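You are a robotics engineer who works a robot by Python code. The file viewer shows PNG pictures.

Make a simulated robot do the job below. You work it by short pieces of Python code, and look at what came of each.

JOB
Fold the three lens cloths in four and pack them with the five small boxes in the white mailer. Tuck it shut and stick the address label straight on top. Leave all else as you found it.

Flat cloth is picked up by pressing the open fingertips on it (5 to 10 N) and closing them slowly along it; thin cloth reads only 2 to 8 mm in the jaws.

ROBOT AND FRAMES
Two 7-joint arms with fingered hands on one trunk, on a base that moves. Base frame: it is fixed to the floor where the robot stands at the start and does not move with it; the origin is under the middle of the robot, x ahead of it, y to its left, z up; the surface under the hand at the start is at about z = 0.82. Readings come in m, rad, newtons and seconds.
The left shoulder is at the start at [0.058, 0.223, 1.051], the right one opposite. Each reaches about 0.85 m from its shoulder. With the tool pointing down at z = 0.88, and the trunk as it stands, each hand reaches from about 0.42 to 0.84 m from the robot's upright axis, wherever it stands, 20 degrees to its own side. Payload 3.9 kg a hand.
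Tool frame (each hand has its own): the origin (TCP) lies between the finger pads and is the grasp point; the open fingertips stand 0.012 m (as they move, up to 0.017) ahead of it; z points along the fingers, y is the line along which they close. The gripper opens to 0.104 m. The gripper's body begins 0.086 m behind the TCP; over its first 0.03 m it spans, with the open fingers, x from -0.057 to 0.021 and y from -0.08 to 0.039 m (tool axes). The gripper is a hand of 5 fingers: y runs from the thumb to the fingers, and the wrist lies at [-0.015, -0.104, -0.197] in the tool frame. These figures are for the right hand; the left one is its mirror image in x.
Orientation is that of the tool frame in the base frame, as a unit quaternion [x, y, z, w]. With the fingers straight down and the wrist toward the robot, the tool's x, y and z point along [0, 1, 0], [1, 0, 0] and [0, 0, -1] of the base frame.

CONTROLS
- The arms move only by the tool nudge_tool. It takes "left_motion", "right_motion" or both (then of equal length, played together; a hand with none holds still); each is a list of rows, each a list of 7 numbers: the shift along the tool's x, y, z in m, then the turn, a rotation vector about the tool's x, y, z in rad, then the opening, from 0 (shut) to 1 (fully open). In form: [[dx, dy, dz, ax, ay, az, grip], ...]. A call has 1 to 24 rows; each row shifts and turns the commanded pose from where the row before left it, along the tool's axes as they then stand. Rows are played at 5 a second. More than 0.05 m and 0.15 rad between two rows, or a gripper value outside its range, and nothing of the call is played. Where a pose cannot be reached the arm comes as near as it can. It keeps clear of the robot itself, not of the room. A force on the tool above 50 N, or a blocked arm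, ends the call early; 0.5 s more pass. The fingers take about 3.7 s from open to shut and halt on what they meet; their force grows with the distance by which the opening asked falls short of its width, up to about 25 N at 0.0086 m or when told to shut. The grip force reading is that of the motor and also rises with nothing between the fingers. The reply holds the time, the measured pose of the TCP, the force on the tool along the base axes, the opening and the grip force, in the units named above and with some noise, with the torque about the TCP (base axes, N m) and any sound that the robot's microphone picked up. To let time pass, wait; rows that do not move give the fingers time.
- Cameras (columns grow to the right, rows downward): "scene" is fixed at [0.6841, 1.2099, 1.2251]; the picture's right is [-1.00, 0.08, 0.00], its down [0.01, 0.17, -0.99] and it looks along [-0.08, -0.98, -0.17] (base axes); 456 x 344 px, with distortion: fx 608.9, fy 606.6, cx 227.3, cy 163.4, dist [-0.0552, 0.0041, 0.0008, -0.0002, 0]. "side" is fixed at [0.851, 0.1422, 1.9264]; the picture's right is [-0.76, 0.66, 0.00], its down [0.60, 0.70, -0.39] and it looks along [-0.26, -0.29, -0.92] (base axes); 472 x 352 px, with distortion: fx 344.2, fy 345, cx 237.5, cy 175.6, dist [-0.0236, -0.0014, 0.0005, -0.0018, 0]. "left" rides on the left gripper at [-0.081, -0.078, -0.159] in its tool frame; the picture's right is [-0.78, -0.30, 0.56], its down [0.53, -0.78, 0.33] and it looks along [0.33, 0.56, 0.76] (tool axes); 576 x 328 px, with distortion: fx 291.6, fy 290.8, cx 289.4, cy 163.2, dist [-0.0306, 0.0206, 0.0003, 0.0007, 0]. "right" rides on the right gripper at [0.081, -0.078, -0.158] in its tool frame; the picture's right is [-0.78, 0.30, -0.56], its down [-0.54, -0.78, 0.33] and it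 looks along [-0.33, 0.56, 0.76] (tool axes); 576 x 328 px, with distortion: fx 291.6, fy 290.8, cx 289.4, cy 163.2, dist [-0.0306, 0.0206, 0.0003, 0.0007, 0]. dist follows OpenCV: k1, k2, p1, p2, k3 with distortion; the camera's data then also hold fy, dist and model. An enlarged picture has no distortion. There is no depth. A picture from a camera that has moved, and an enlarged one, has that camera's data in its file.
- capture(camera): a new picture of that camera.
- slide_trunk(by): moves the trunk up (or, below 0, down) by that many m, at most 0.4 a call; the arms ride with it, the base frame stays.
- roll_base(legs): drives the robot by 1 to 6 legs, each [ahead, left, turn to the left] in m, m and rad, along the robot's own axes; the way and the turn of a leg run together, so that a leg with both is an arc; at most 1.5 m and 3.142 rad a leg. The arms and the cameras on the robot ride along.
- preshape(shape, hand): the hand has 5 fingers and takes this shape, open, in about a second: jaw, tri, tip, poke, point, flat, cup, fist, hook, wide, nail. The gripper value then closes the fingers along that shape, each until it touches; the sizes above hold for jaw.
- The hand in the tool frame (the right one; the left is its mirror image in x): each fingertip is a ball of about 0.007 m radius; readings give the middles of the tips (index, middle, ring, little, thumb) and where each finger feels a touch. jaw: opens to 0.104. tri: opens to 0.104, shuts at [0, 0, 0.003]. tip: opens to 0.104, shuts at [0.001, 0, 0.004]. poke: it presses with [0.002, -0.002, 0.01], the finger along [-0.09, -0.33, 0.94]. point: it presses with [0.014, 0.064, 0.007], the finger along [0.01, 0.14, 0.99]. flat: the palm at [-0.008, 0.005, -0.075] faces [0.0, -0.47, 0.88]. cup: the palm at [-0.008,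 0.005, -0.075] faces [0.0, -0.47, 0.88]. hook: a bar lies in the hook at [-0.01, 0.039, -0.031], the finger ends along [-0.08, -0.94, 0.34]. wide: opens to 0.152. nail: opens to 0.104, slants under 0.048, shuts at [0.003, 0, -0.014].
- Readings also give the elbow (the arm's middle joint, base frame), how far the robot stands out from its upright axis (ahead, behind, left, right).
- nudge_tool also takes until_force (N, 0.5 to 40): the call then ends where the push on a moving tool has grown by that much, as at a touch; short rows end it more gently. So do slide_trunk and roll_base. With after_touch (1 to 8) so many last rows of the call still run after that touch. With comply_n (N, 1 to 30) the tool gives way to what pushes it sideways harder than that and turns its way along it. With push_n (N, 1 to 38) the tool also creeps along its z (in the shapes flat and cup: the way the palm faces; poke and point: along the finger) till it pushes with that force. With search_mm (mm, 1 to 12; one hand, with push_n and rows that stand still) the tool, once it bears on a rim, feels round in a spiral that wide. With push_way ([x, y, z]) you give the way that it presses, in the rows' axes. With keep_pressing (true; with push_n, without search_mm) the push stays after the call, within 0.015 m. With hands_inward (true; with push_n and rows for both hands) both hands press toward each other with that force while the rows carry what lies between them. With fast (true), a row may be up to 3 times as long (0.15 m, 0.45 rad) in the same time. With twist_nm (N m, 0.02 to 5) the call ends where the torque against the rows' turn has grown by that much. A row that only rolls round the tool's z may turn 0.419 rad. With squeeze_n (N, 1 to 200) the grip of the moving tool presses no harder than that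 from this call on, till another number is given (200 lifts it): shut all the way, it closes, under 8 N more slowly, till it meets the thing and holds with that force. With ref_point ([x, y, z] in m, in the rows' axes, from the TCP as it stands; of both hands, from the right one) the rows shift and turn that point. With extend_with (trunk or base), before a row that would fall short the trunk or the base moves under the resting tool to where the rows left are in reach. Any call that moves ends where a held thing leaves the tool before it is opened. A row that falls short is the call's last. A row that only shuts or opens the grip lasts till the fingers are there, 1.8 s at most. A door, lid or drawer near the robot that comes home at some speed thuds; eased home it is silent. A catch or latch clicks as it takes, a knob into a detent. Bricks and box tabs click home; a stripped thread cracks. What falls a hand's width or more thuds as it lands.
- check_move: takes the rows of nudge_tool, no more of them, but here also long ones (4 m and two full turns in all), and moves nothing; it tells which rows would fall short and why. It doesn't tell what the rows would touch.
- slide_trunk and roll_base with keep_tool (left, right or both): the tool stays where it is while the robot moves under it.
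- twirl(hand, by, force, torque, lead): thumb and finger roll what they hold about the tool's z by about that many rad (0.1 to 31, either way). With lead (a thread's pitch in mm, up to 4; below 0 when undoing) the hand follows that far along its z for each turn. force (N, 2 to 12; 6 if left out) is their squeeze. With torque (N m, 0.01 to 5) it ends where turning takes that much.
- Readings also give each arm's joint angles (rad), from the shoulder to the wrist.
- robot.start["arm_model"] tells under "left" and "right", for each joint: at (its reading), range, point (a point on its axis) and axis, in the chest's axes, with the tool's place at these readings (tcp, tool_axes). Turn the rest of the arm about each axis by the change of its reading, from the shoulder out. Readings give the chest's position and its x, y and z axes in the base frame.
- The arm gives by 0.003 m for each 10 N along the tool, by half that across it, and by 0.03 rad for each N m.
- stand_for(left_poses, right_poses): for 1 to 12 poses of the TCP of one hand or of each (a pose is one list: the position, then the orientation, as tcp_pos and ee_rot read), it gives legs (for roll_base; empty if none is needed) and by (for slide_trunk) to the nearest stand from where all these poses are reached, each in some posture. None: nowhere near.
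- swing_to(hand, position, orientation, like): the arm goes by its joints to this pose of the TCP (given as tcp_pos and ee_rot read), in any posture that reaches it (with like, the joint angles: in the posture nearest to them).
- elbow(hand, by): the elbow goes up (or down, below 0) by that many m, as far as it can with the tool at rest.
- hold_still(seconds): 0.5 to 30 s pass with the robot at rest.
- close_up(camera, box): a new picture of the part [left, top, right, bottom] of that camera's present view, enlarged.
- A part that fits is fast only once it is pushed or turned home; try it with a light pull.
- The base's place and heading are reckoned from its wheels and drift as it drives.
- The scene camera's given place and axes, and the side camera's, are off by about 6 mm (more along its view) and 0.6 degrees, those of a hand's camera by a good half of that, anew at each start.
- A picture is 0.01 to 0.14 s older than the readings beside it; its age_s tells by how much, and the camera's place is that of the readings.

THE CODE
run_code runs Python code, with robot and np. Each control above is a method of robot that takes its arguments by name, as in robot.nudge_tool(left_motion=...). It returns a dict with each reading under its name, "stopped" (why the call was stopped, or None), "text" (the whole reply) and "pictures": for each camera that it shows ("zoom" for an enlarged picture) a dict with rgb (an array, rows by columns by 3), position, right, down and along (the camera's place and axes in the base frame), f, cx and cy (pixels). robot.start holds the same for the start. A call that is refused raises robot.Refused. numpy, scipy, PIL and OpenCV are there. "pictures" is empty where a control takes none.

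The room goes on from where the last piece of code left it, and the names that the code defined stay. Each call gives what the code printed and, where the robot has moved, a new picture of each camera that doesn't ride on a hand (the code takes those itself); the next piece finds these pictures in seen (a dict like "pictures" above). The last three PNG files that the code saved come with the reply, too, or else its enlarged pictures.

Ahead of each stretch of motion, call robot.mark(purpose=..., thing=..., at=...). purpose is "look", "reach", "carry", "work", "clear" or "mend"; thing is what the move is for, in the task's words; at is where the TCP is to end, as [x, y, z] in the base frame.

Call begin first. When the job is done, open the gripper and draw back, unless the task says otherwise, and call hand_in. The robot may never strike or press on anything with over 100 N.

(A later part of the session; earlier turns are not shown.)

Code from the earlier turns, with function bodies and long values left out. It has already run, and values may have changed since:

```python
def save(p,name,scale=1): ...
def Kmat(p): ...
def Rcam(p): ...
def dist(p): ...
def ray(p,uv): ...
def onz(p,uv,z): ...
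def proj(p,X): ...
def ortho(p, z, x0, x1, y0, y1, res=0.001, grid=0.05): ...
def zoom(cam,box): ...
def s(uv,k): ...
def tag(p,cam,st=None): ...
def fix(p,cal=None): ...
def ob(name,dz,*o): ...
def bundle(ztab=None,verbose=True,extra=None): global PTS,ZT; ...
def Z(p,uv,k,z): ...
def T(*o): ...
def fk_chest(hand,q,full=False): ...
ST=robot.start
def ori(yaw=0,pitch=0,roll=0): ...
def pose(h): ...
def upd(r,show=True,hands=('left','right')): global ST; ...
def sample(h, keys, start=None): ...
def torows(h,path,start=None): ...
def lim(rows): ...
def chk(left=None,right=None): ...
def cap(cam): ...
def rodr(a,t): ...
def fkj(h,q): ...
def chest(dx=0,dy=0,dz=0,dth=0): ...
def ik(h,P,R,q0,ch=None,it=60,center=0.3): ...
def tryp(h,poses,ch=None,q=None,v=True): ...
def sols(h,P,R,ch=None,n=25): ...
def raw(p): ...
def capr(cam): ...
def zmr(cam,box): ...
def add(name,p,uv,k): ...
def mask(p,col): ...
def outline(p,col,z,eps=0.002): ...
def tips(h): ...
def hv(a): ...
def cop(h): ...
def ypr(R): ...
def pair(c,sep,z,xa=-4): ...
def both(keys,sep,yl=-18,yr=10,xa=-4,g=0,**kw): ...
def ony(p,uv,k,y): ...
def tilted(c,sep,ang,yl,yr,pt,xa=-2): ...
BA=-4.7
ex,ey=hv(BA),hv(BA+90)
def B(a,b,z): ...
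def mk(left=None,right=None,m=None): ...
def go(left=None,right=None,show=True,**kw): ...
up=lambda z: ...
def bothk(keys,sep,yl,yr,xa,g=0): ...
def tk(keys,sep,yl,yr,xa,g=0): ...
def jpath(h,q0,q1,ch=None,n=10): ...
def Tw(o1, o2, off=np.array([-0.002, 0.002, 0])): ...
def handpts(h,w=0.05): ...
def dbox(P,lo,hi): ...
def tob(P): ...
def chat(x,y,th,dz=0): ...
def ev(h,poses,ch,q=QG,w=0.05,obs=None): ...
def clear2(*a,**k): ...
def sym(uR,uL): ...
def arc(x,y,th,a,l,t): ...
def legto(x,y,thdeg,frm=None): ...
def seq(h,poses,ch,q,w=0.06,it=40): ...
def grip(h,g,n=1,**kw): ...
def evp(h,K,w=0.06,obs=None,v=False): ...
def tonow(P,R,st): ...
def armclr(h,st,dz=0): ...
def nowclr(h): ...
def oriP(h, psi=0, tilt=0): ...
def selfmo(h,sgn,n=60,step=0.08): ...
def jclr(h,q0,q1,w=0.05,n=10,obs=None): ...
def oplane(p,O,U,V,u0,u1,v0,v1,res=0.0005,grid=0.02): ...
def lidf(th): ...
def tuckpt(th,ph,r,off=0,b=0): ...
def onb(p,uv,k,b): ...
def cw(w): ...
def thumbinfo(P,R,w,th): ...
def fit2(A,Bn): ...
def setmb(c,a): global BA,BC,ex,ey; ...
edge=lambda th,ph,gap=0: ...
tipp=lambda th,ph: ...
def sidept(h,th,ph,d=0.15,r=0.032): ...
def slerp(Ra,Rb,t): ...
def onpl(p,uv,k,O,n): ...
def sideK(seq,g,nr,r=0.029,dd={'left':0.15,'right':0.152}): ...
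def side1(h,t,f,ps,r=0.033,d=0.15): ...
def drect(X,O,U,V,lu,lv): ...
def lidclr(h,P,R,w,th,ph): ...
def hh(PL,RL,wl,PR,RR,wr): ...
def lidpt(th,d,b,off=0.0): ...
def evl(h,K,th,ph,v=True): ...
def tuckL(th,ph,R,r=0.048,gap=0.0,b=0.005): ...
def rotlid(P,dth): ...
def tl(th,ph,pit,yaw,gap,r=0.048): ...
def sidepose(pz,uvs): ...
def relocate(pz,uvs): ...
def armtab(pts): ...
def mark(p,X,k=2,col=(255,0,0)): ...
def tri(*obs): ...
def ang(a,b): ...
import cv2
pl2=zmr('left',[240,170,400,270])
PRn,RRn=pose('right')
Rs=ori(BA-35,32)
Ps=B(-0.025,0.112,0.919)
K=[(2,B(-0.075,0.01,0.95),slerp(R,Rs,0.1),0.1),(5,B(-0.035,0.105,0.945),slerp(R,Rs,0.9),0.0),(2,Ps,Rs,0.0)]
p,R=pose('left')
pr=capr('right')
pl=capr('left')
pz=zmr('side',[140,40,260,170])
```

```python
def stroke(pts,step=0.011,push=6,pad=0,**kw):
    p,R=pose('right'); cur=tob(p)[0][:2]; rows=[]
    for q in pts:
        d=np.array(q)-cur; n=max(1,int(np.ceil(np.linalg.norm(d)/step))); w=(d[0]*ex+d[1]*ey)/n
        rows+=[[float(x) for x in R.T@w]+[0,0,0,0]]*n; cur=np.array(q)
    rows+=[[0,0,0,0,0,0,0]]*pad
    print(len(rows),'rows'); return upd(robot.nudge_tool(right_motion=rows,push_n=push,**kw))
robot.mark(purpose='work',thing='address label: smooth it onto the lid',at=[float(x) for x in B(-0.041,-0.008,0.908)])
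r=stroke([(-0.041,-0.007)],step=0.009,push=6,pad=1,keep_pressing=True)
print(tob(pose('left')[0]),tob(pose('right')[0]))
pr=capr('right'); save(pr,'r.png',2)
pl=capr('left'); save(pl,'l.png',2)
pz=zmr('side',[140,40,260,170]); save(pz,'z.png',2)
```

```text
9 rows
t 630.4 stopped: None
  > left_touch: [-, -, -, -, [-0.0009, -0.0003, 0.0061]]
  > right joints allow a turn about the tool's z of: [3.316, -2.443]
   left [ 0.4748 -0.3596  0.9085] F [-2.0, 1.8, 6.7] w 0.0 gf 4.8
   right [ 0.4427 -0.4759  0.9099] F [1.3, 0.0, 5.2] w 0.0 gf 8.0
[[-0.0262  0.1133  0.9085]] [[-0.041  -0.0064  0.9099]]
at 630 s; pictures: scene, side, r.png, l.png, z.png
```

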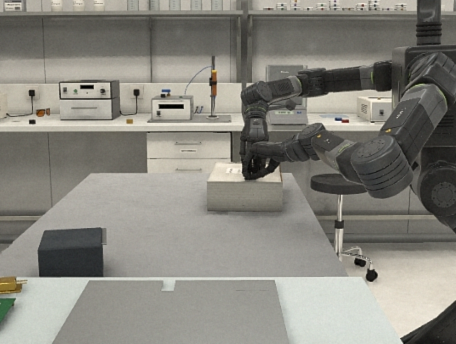

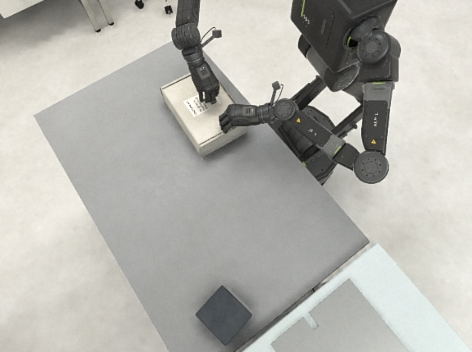

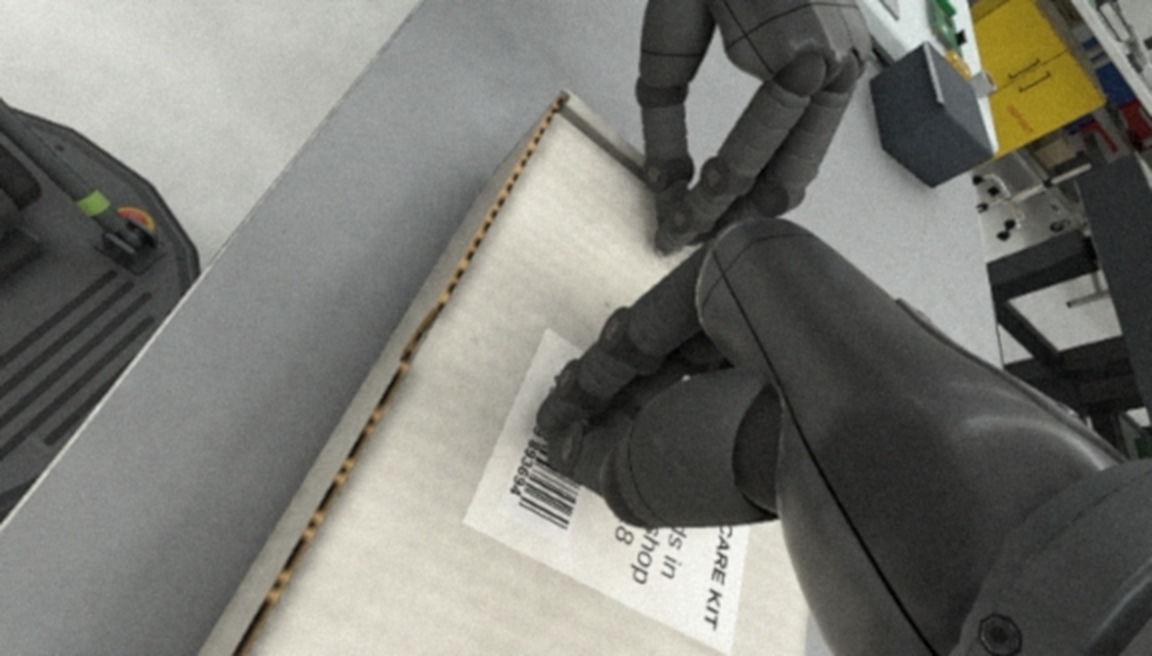

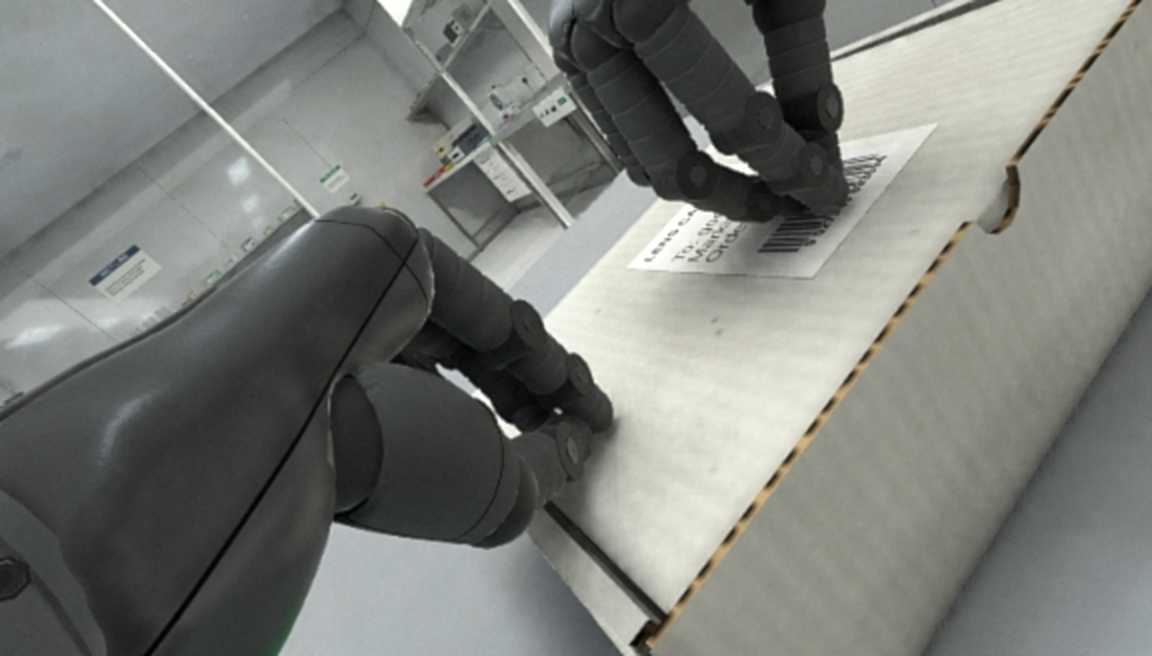

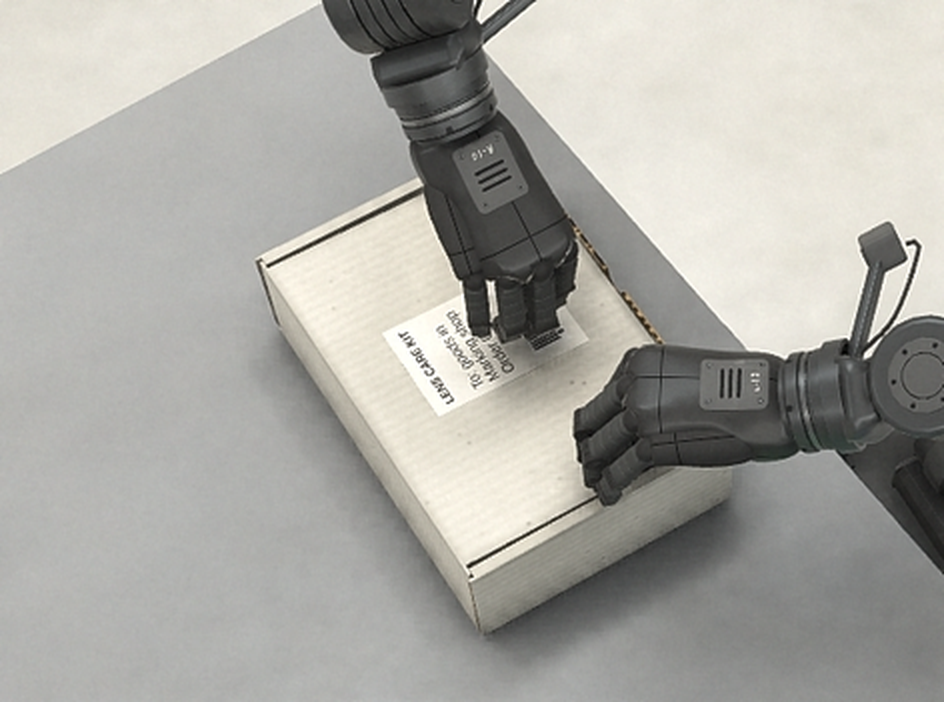

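```python
for uv in [(463,521),(546,328),(731,652)]: print(tob(Z(pr,uv,2,0.899)))
robot.mark(purpose='work',thing='address label: press its edges and corners down',at=[float(x) for x in B(-0.041,-0.034,0.908)])
r=stroke([(-0.041,0.018),(0.039,0.018),(0.039,-0.034),(-0.041,-0.034)],step=0.0135,push=6,pad=1)
print(tob(pose('left')[0]),tob(pose('right')[0]))
pr=capr('right'); save(pr,'r.png',2)
pl=capr('left'); save(pl,'l.png',2)
pz=zmr('side',[140,40,260,170]); save(pz,'z.png',2)
```

```text
[[-0.0617 -0.0435  0.899 ]]
[[-0.0611  0.0308  0.899 ]]
[[ 0.0551 -0.0429  0.899 ]]
19 rows
t 634.8 stopped: None
  > right joints allow a turn about the tool's z of: [3.316, -2.443]
   left [ 0.4748 -0.3607  0.9092] F [-3.2, 0.7, 6.5] w 0.0 gf 2.8
   right [ 0.4394 -0.5039  0.9098] F [1.8, -0.7, 5.2] w 0.0 gf 8.0
[[-0.026   0.1123  0.9092]] [[-0.0403 -0.0346  0.9098]]
at 635 s; pictures: scene, side, r.png, l.png, z.png
```

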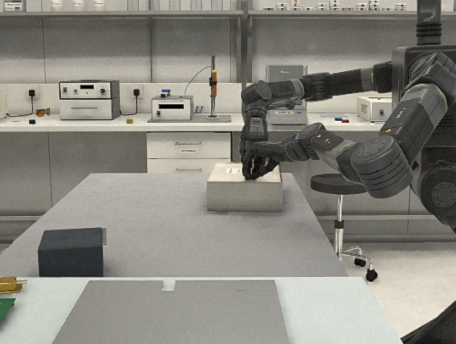

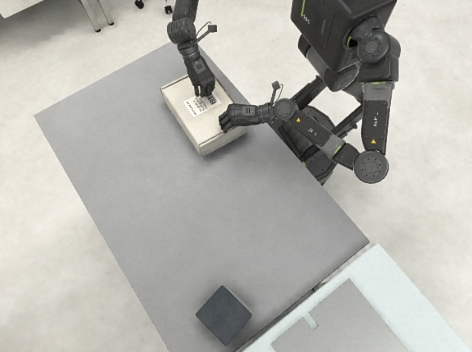

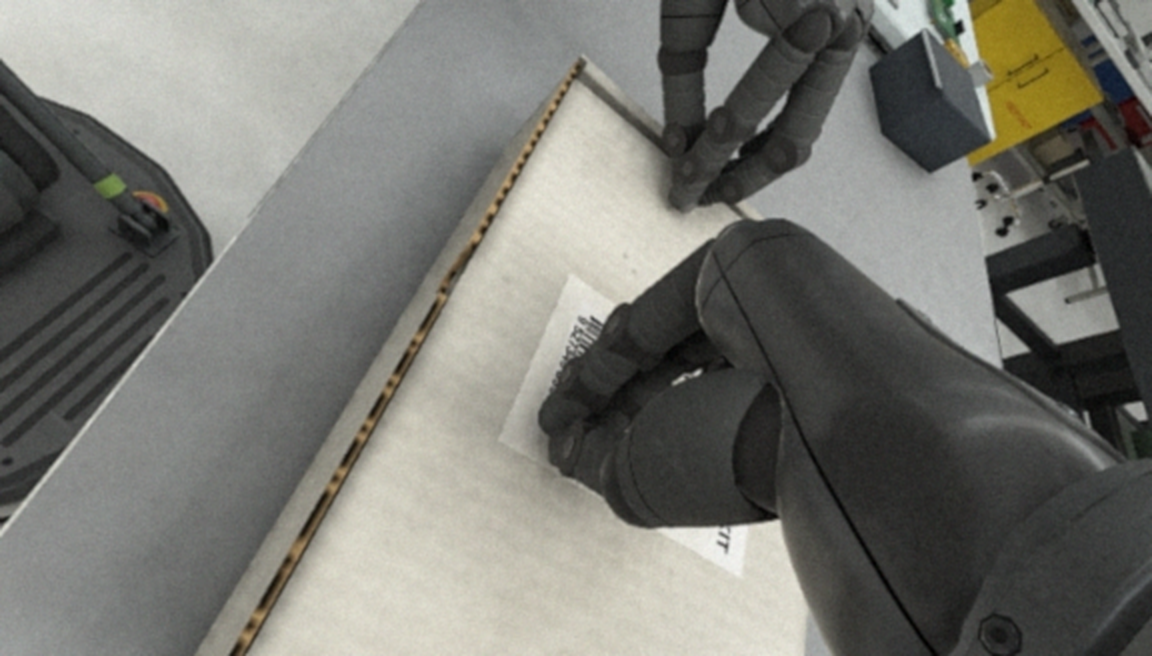

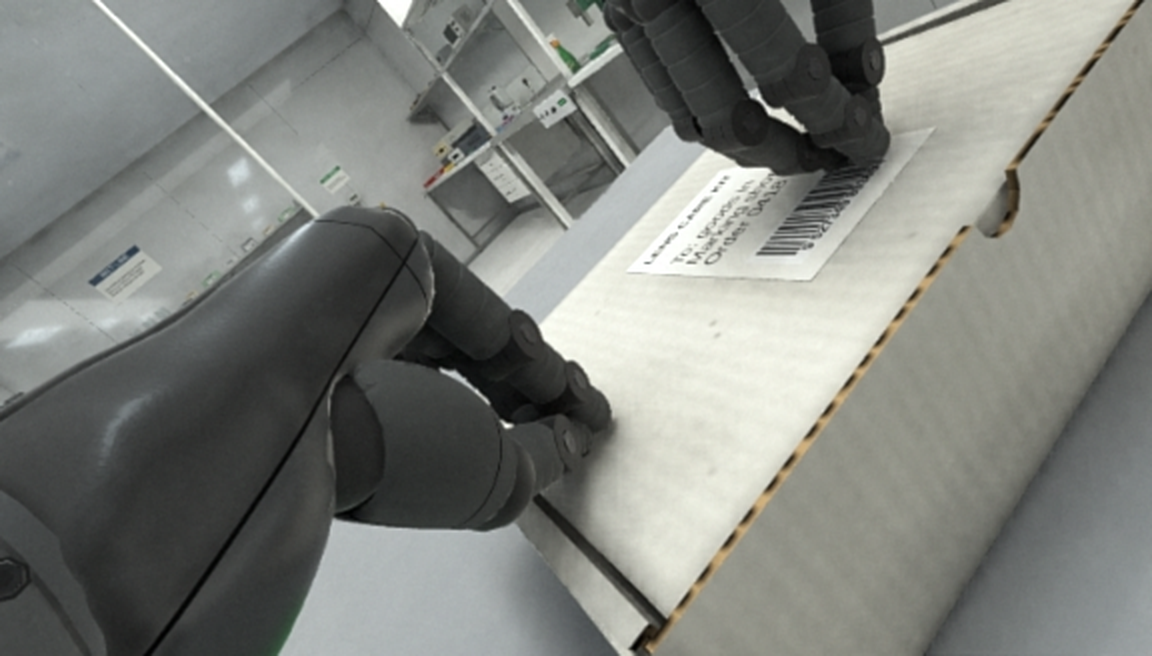

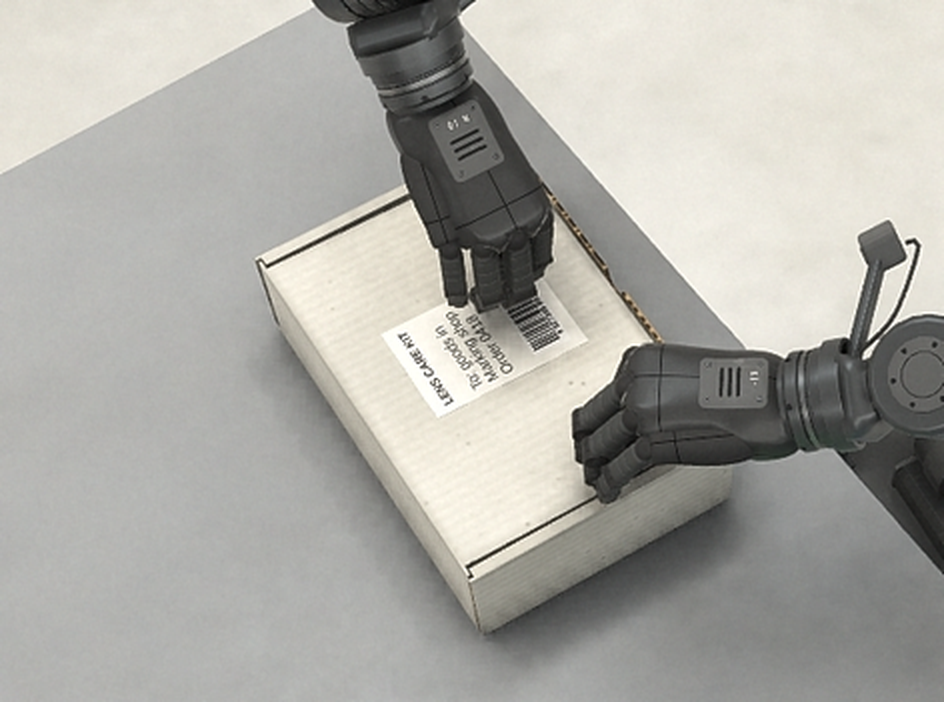

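```python
robot.mark(purpose='work',thing='address label: press its near edge down',at=[float(x) for x in B(-0.05,0.018,0.908)])
r=stroke([(-0.05,-0.033),(-0.05,0.018)],step=0.011,push=6,pad=1)
pL,RLn=pose('left'); pR,RRn=pose('right')
RLe=ori(BA-20,30); RRe=ori(BA+55,5)
KL=[(2,pL+np.array([0,0,0.025]),RLn,0.0),(8,B(-0.03,0.25,1.02),RLe,0.6)]
KR=[(2,pR+np.array([0,0,0.025]),RRn,0.0),(8,B(-0.01,-0.21,1.02),RRe,0.6)]
chk(KL,KR); o=evp('left',KL,w=0.06); o=evp('right',KR,w=0.06)
pl=capr('left'); save(pl,'l.png',2)
```

```text
7 rows
t 637.0 stopped: None
  > right_touch: [-, -, -, -, [0.0011, -0.0063, 0.0097]]
  > right joints allow a turn about the tool's z of: [3.316, -2.618]
   left [ 0.4743 -0.3609  0.9088] F [-2.2, 1.6, 5.8] w 0.0 gf 2.9
   right [ 0.4359 -0.4528  0.9099] F [-1.5, -6.0, 7.7] w 0.0 gf 5.3
  rows left 10 max step 0.031 turn 0.033
  rows right 10 max step 0.050 turn 0.077
every row is in reach
left fingertips at the last pose, as now bent (base frame): [[0.496, -0.233, 1.014], [0.505, -0.218, 1.015], [0.508, -0.201, 1.018], [0.512, -0.187, 1.03], [0.495, -0.223, 1.016]]
right fingertips at the last pose, as now bent (base frame): [[0.443, -0.673, 1.012], [0.456, -0.684, 1.013], [0.465, -0.699, 1.016], [0.477, -0.709, 1.028], [0.442, -0.684, 1.012]]
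rows 10 err 0.000 marg 0.03 clr [-0.009 -0.003  0.135]
rows 12 err 0.000 marg 0.68 clr [0.004 0.032 0.168]
at 637 s; pictures: scene, side, l.png
```

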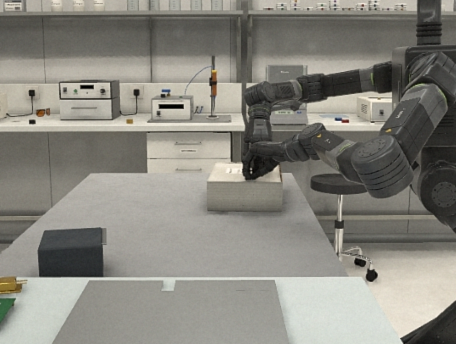

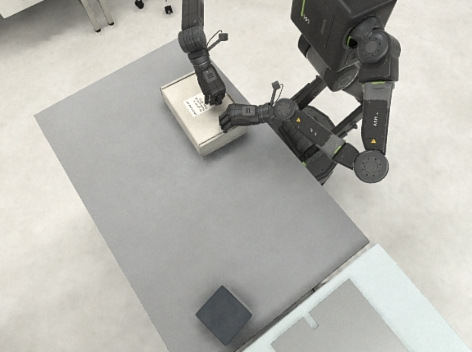

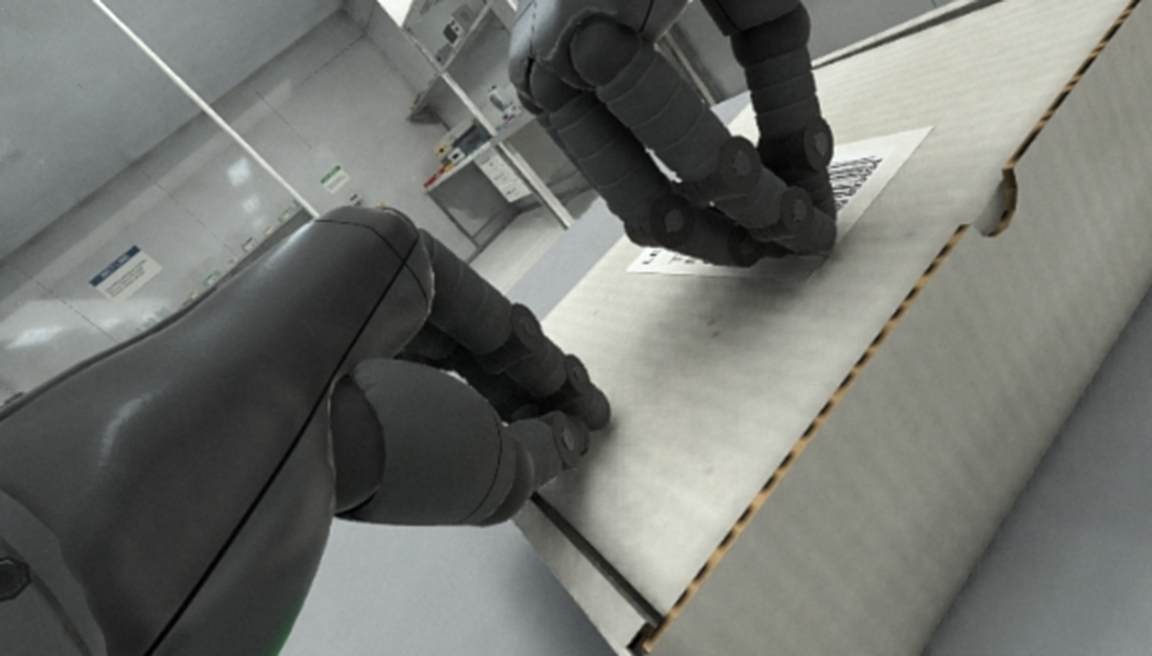

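```python
RLe=ori(BA-15,38); RRe=ori(BA+55,5)
KL=[(3,pL+np.array([0,0,0.035]),RLn,0.0),(12,B(0.0,0.28,1.02),RLe,1.0)]
KR=[(3,pR+np.array([0,0,0.035]),RRn,0.0),(12,B(-0.01,-0.24,1.02),RRe,1.0)]
rc=chk(KL,KR); o=evp('left',KL,w=0.0); o2=evp('right',KR,w=0.0)
if 'every row is in reach' in rc['text']:
    robot.mark(purpose='clear',thing='white mailer with the address label',at=[float(x) for x in KR[-1][1]])
    r=go(left=KL,right=KR)
    pr=capr('right'); save(pr,'r.png',2)
    pl=capr('left'); save(pl,'l.png',2)
    pz=zmr('side',[150,50,260,160]); save(pz,'z.png',2)
```

```text
rows left 15 max step 0.025 turn 0.031
  rows right 15 max step 0.038 turn 0.051
every row is in reach
left fingertips at the last pose, as now bent (base frame): [[0.531, -0.208, 1.016], [0.539, -0.191, 1.016], [0.54, -0.175, 1.018], [0.541, -0.159, 1.029], [0.528, -0.197, 1.017]]
right fingertips at the last pose, as now bent (base frame): [[0.439, -0.702, 1.012], [0.451, -0.714, 1.013], [0.46, -0.73, 1.016], [0.473, -0.738, 1.028], [0.438, -0.714, 1.012]]
rows 15 err 0.000 marg 0.07 clr [0.004 0.016 0.135]
rows 15 err 0.000 marg 0.68 clr [0.009 0.033 0.172]
t 641.0 stopped: None
  > left joints allow a turn about the tool's z of: [0.524, -1.222]
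  > right joints allow a turn about the tool's z of: [3.665, -2.443]
   left [ 0.5268 -0.1978  1.0162] F [-0.6, 0.1, -0.3] w 0.0955 gf 0.1
   right [ 0.4406 -0.7095  1.0158] F [0.2, 0.1, -0.2] w 0.1036 gf 0.0
   off target left [ 0.0019  0.0007 -0.0038] 0.003
   off target right [ 0.0011  0.0021 -0.0042] 0.008
at 642 s; pictures: scene, side, r.png, l.png, z.png
```

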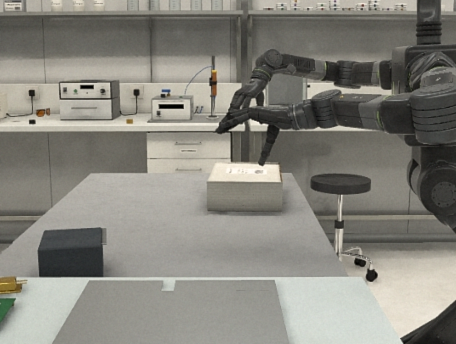

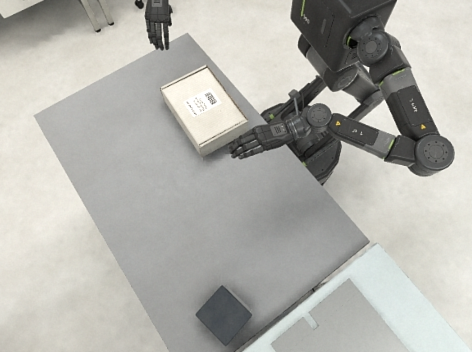

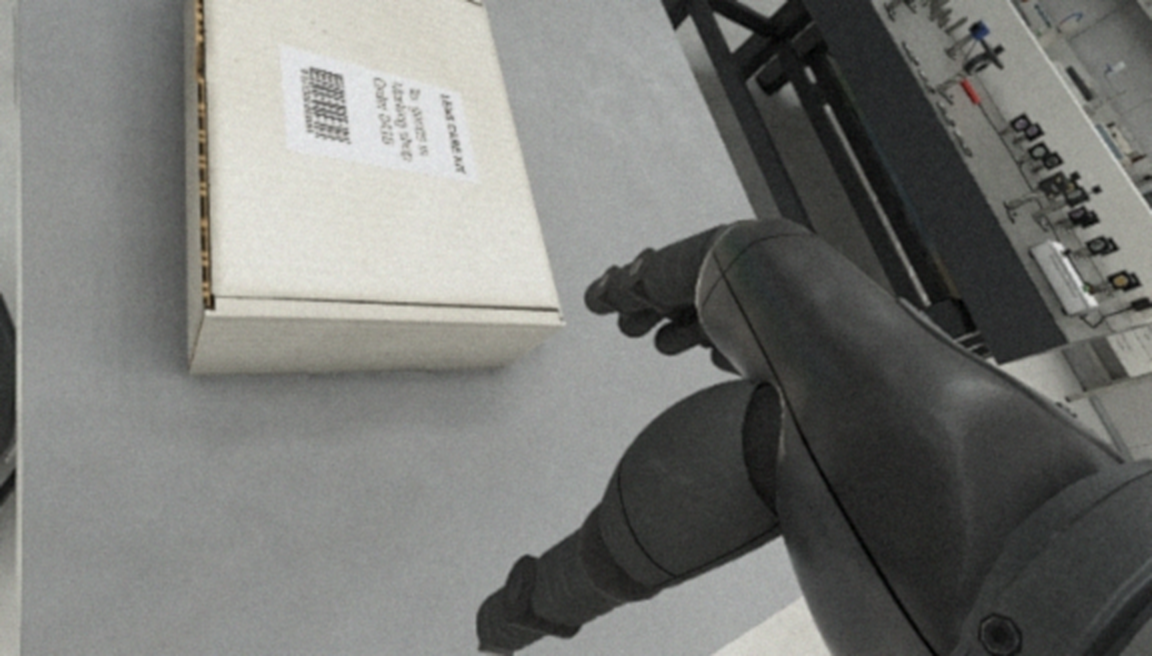

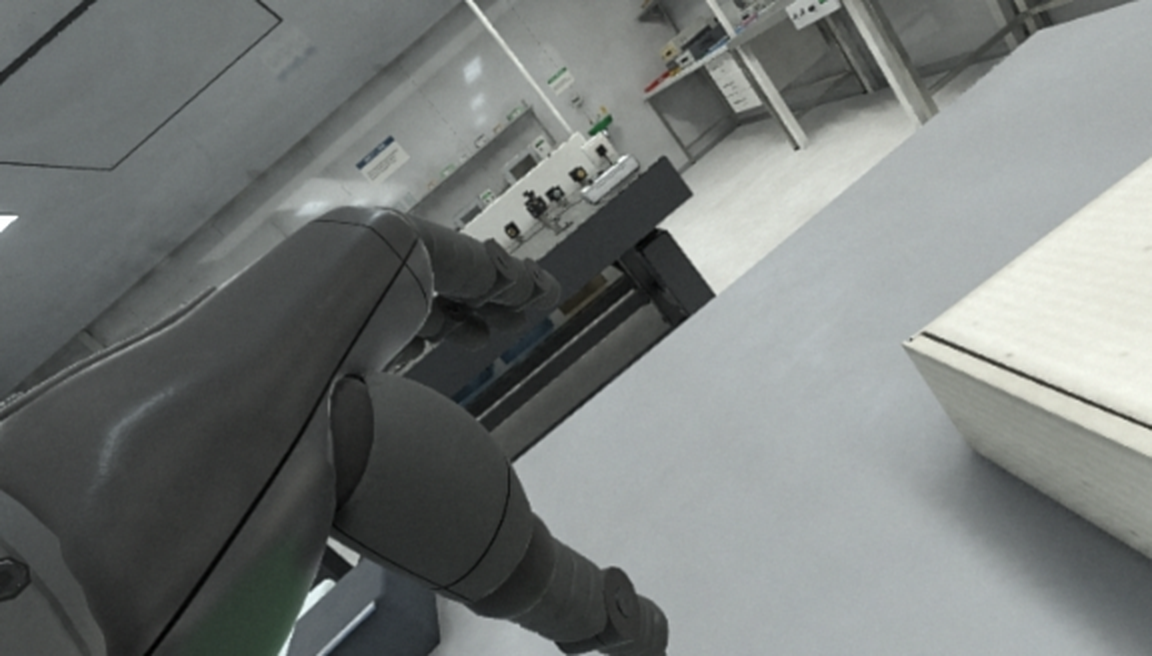

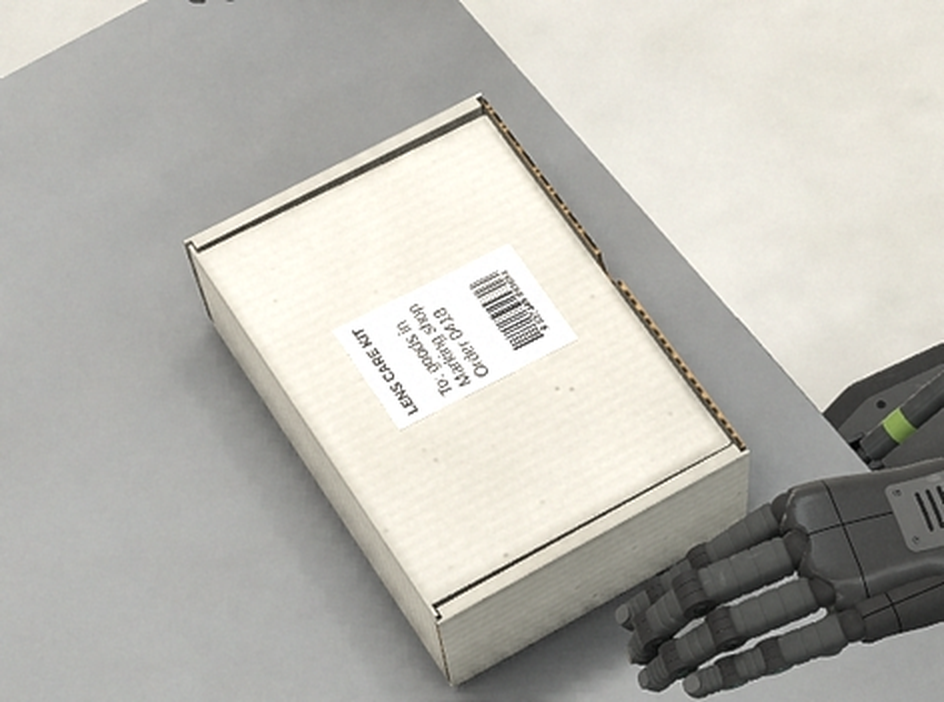

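```python
r=upd(robot.hold_still(seconds=3))
pz=zmr('side',[150,50,260,160])
L=[Z(pz,uv,2,z) for uv,z in [((334,329),0.900),((400,430),0.900),((579,340),0.897),((509,244),0.897)]]
Cb=[Z(pz,uv,2,0.901) for uv in [(184,242),(437,617),(749,451),(480,94)]]
print('label',ang(L[0],L[1])-90,ang(L[3],L[2])-90,ang(L[3],L[0]),ang(L[2],L[1]),np.mean(L,0))
print('box',ang(Cb[0],Cb[1])-90,ang(Cb[3],Cb[2])-90,ang(Cb[3],Cb[0]),ang(Cb[2],Cb[1]),np.mean(Cb,0))
a=np.hstack([robot.start['pictures']['side']['rgb'],capr('side')['rgb']]); save(a,'c1.png',1.5)
b=np.hstack([robot.start['pictures']['scene']['rgb'],capr('scene')['rgb']]); save(b,'c2.png',1.5)
pr2=zmr('right',[80,0,300,130]); ps=zmr('scene',[195,140,300,220])
i1=cv2.resize(pr2['rgb'],(608,346)); i2=cv2.resize(ps['rgb'],(456,346)); save(np.hstack([i1,i2]),'c3.png',1.4)
```

```text
t 646.9 stopped: None
   left [ 0.5265 -0.1981  1.0162] F [-0.6, 0.1, -0.3] w 0.0974 gf 0.0
   right [ 0.4404 -0.7091  1.0159] F [0.3, 0.0, -0.4] w 0.104 gf 0.1
label -9.193000427605497 -8.27017471629911 -8.680681140417008 -8.617777497061189 [ 0.4891 -0.4786  0.8985]
box -7.803672332334813 -8.047902972989874 -8.05192103402998 -9.135076349438437 [ 0.4916 -0.4715  0.901 ]
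at 648 s; pictures: scene, side, c1.png, c2.png, c3.png
```

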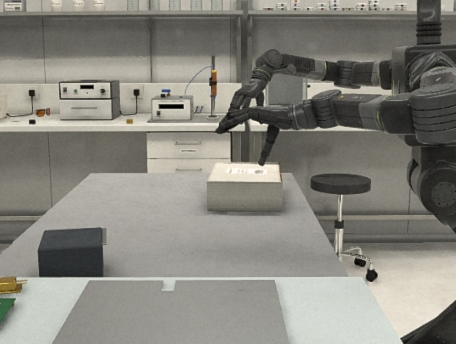

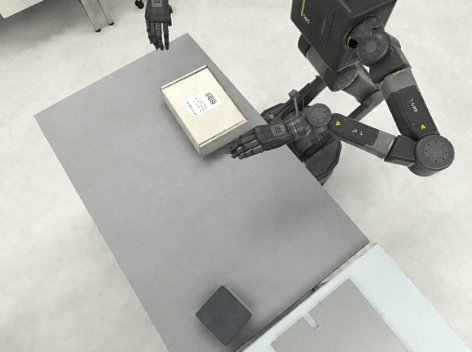

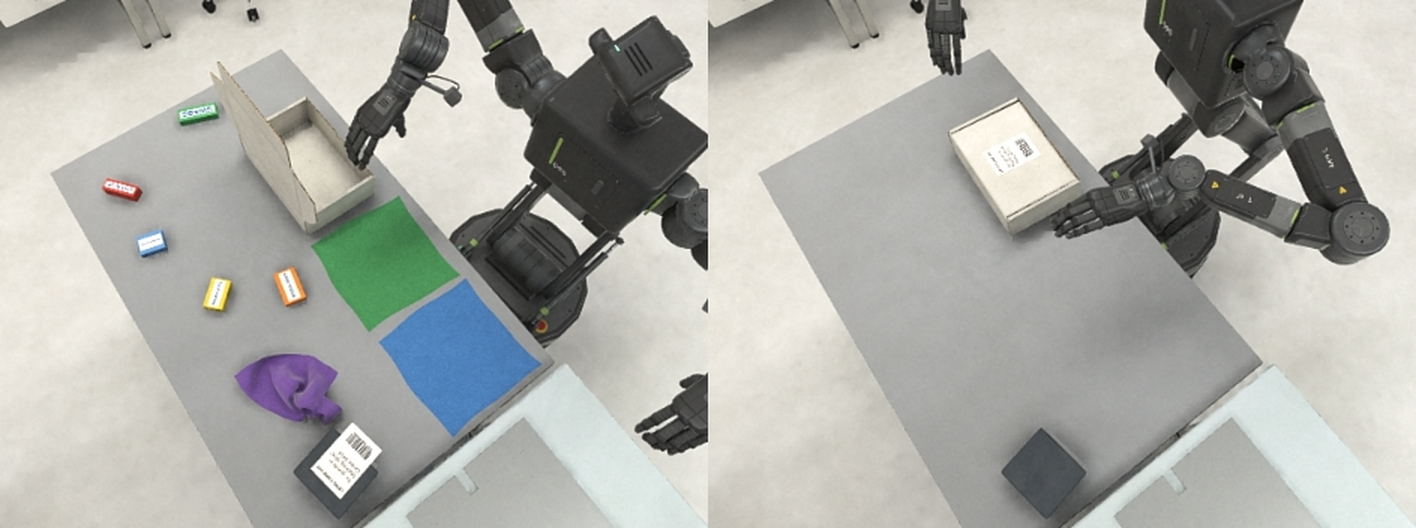

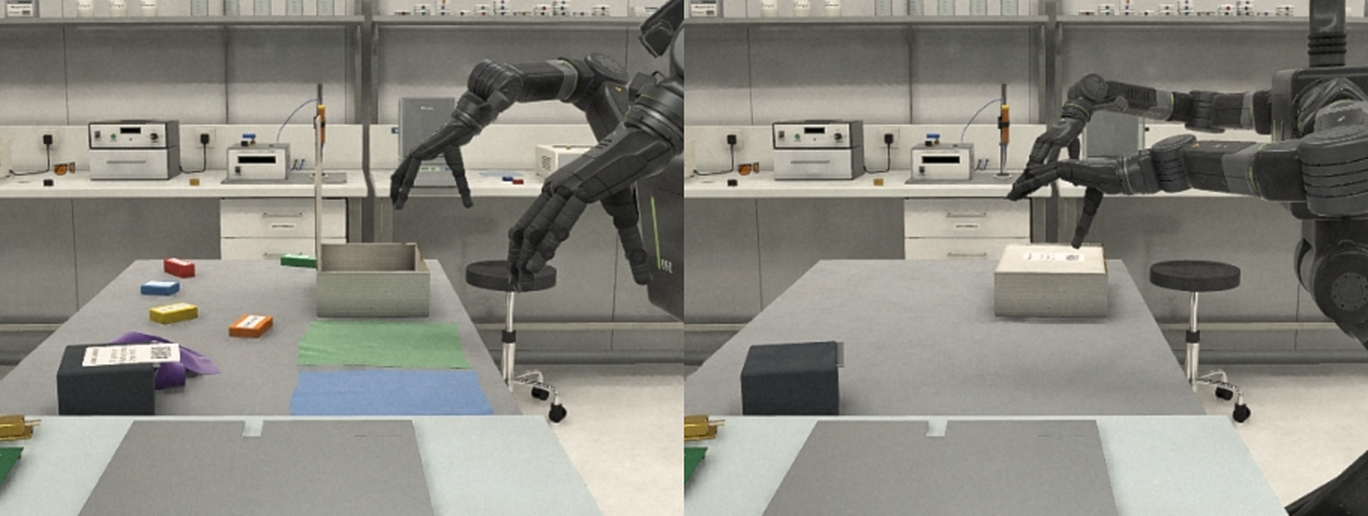

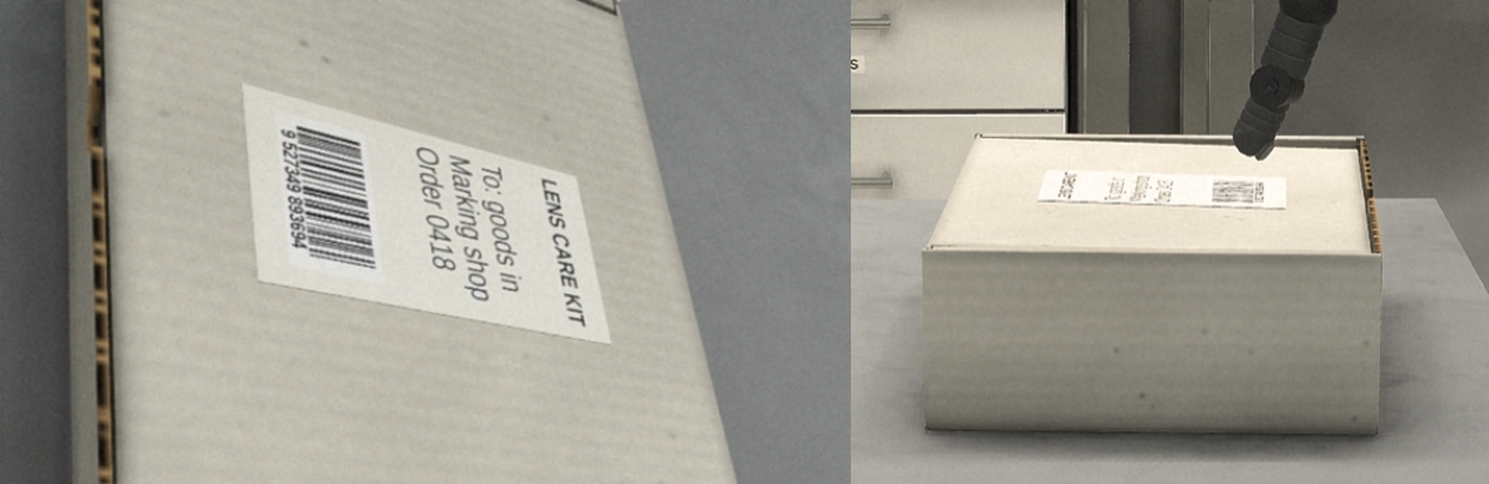

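Request:
hand_in()

```text
Handed in.
```

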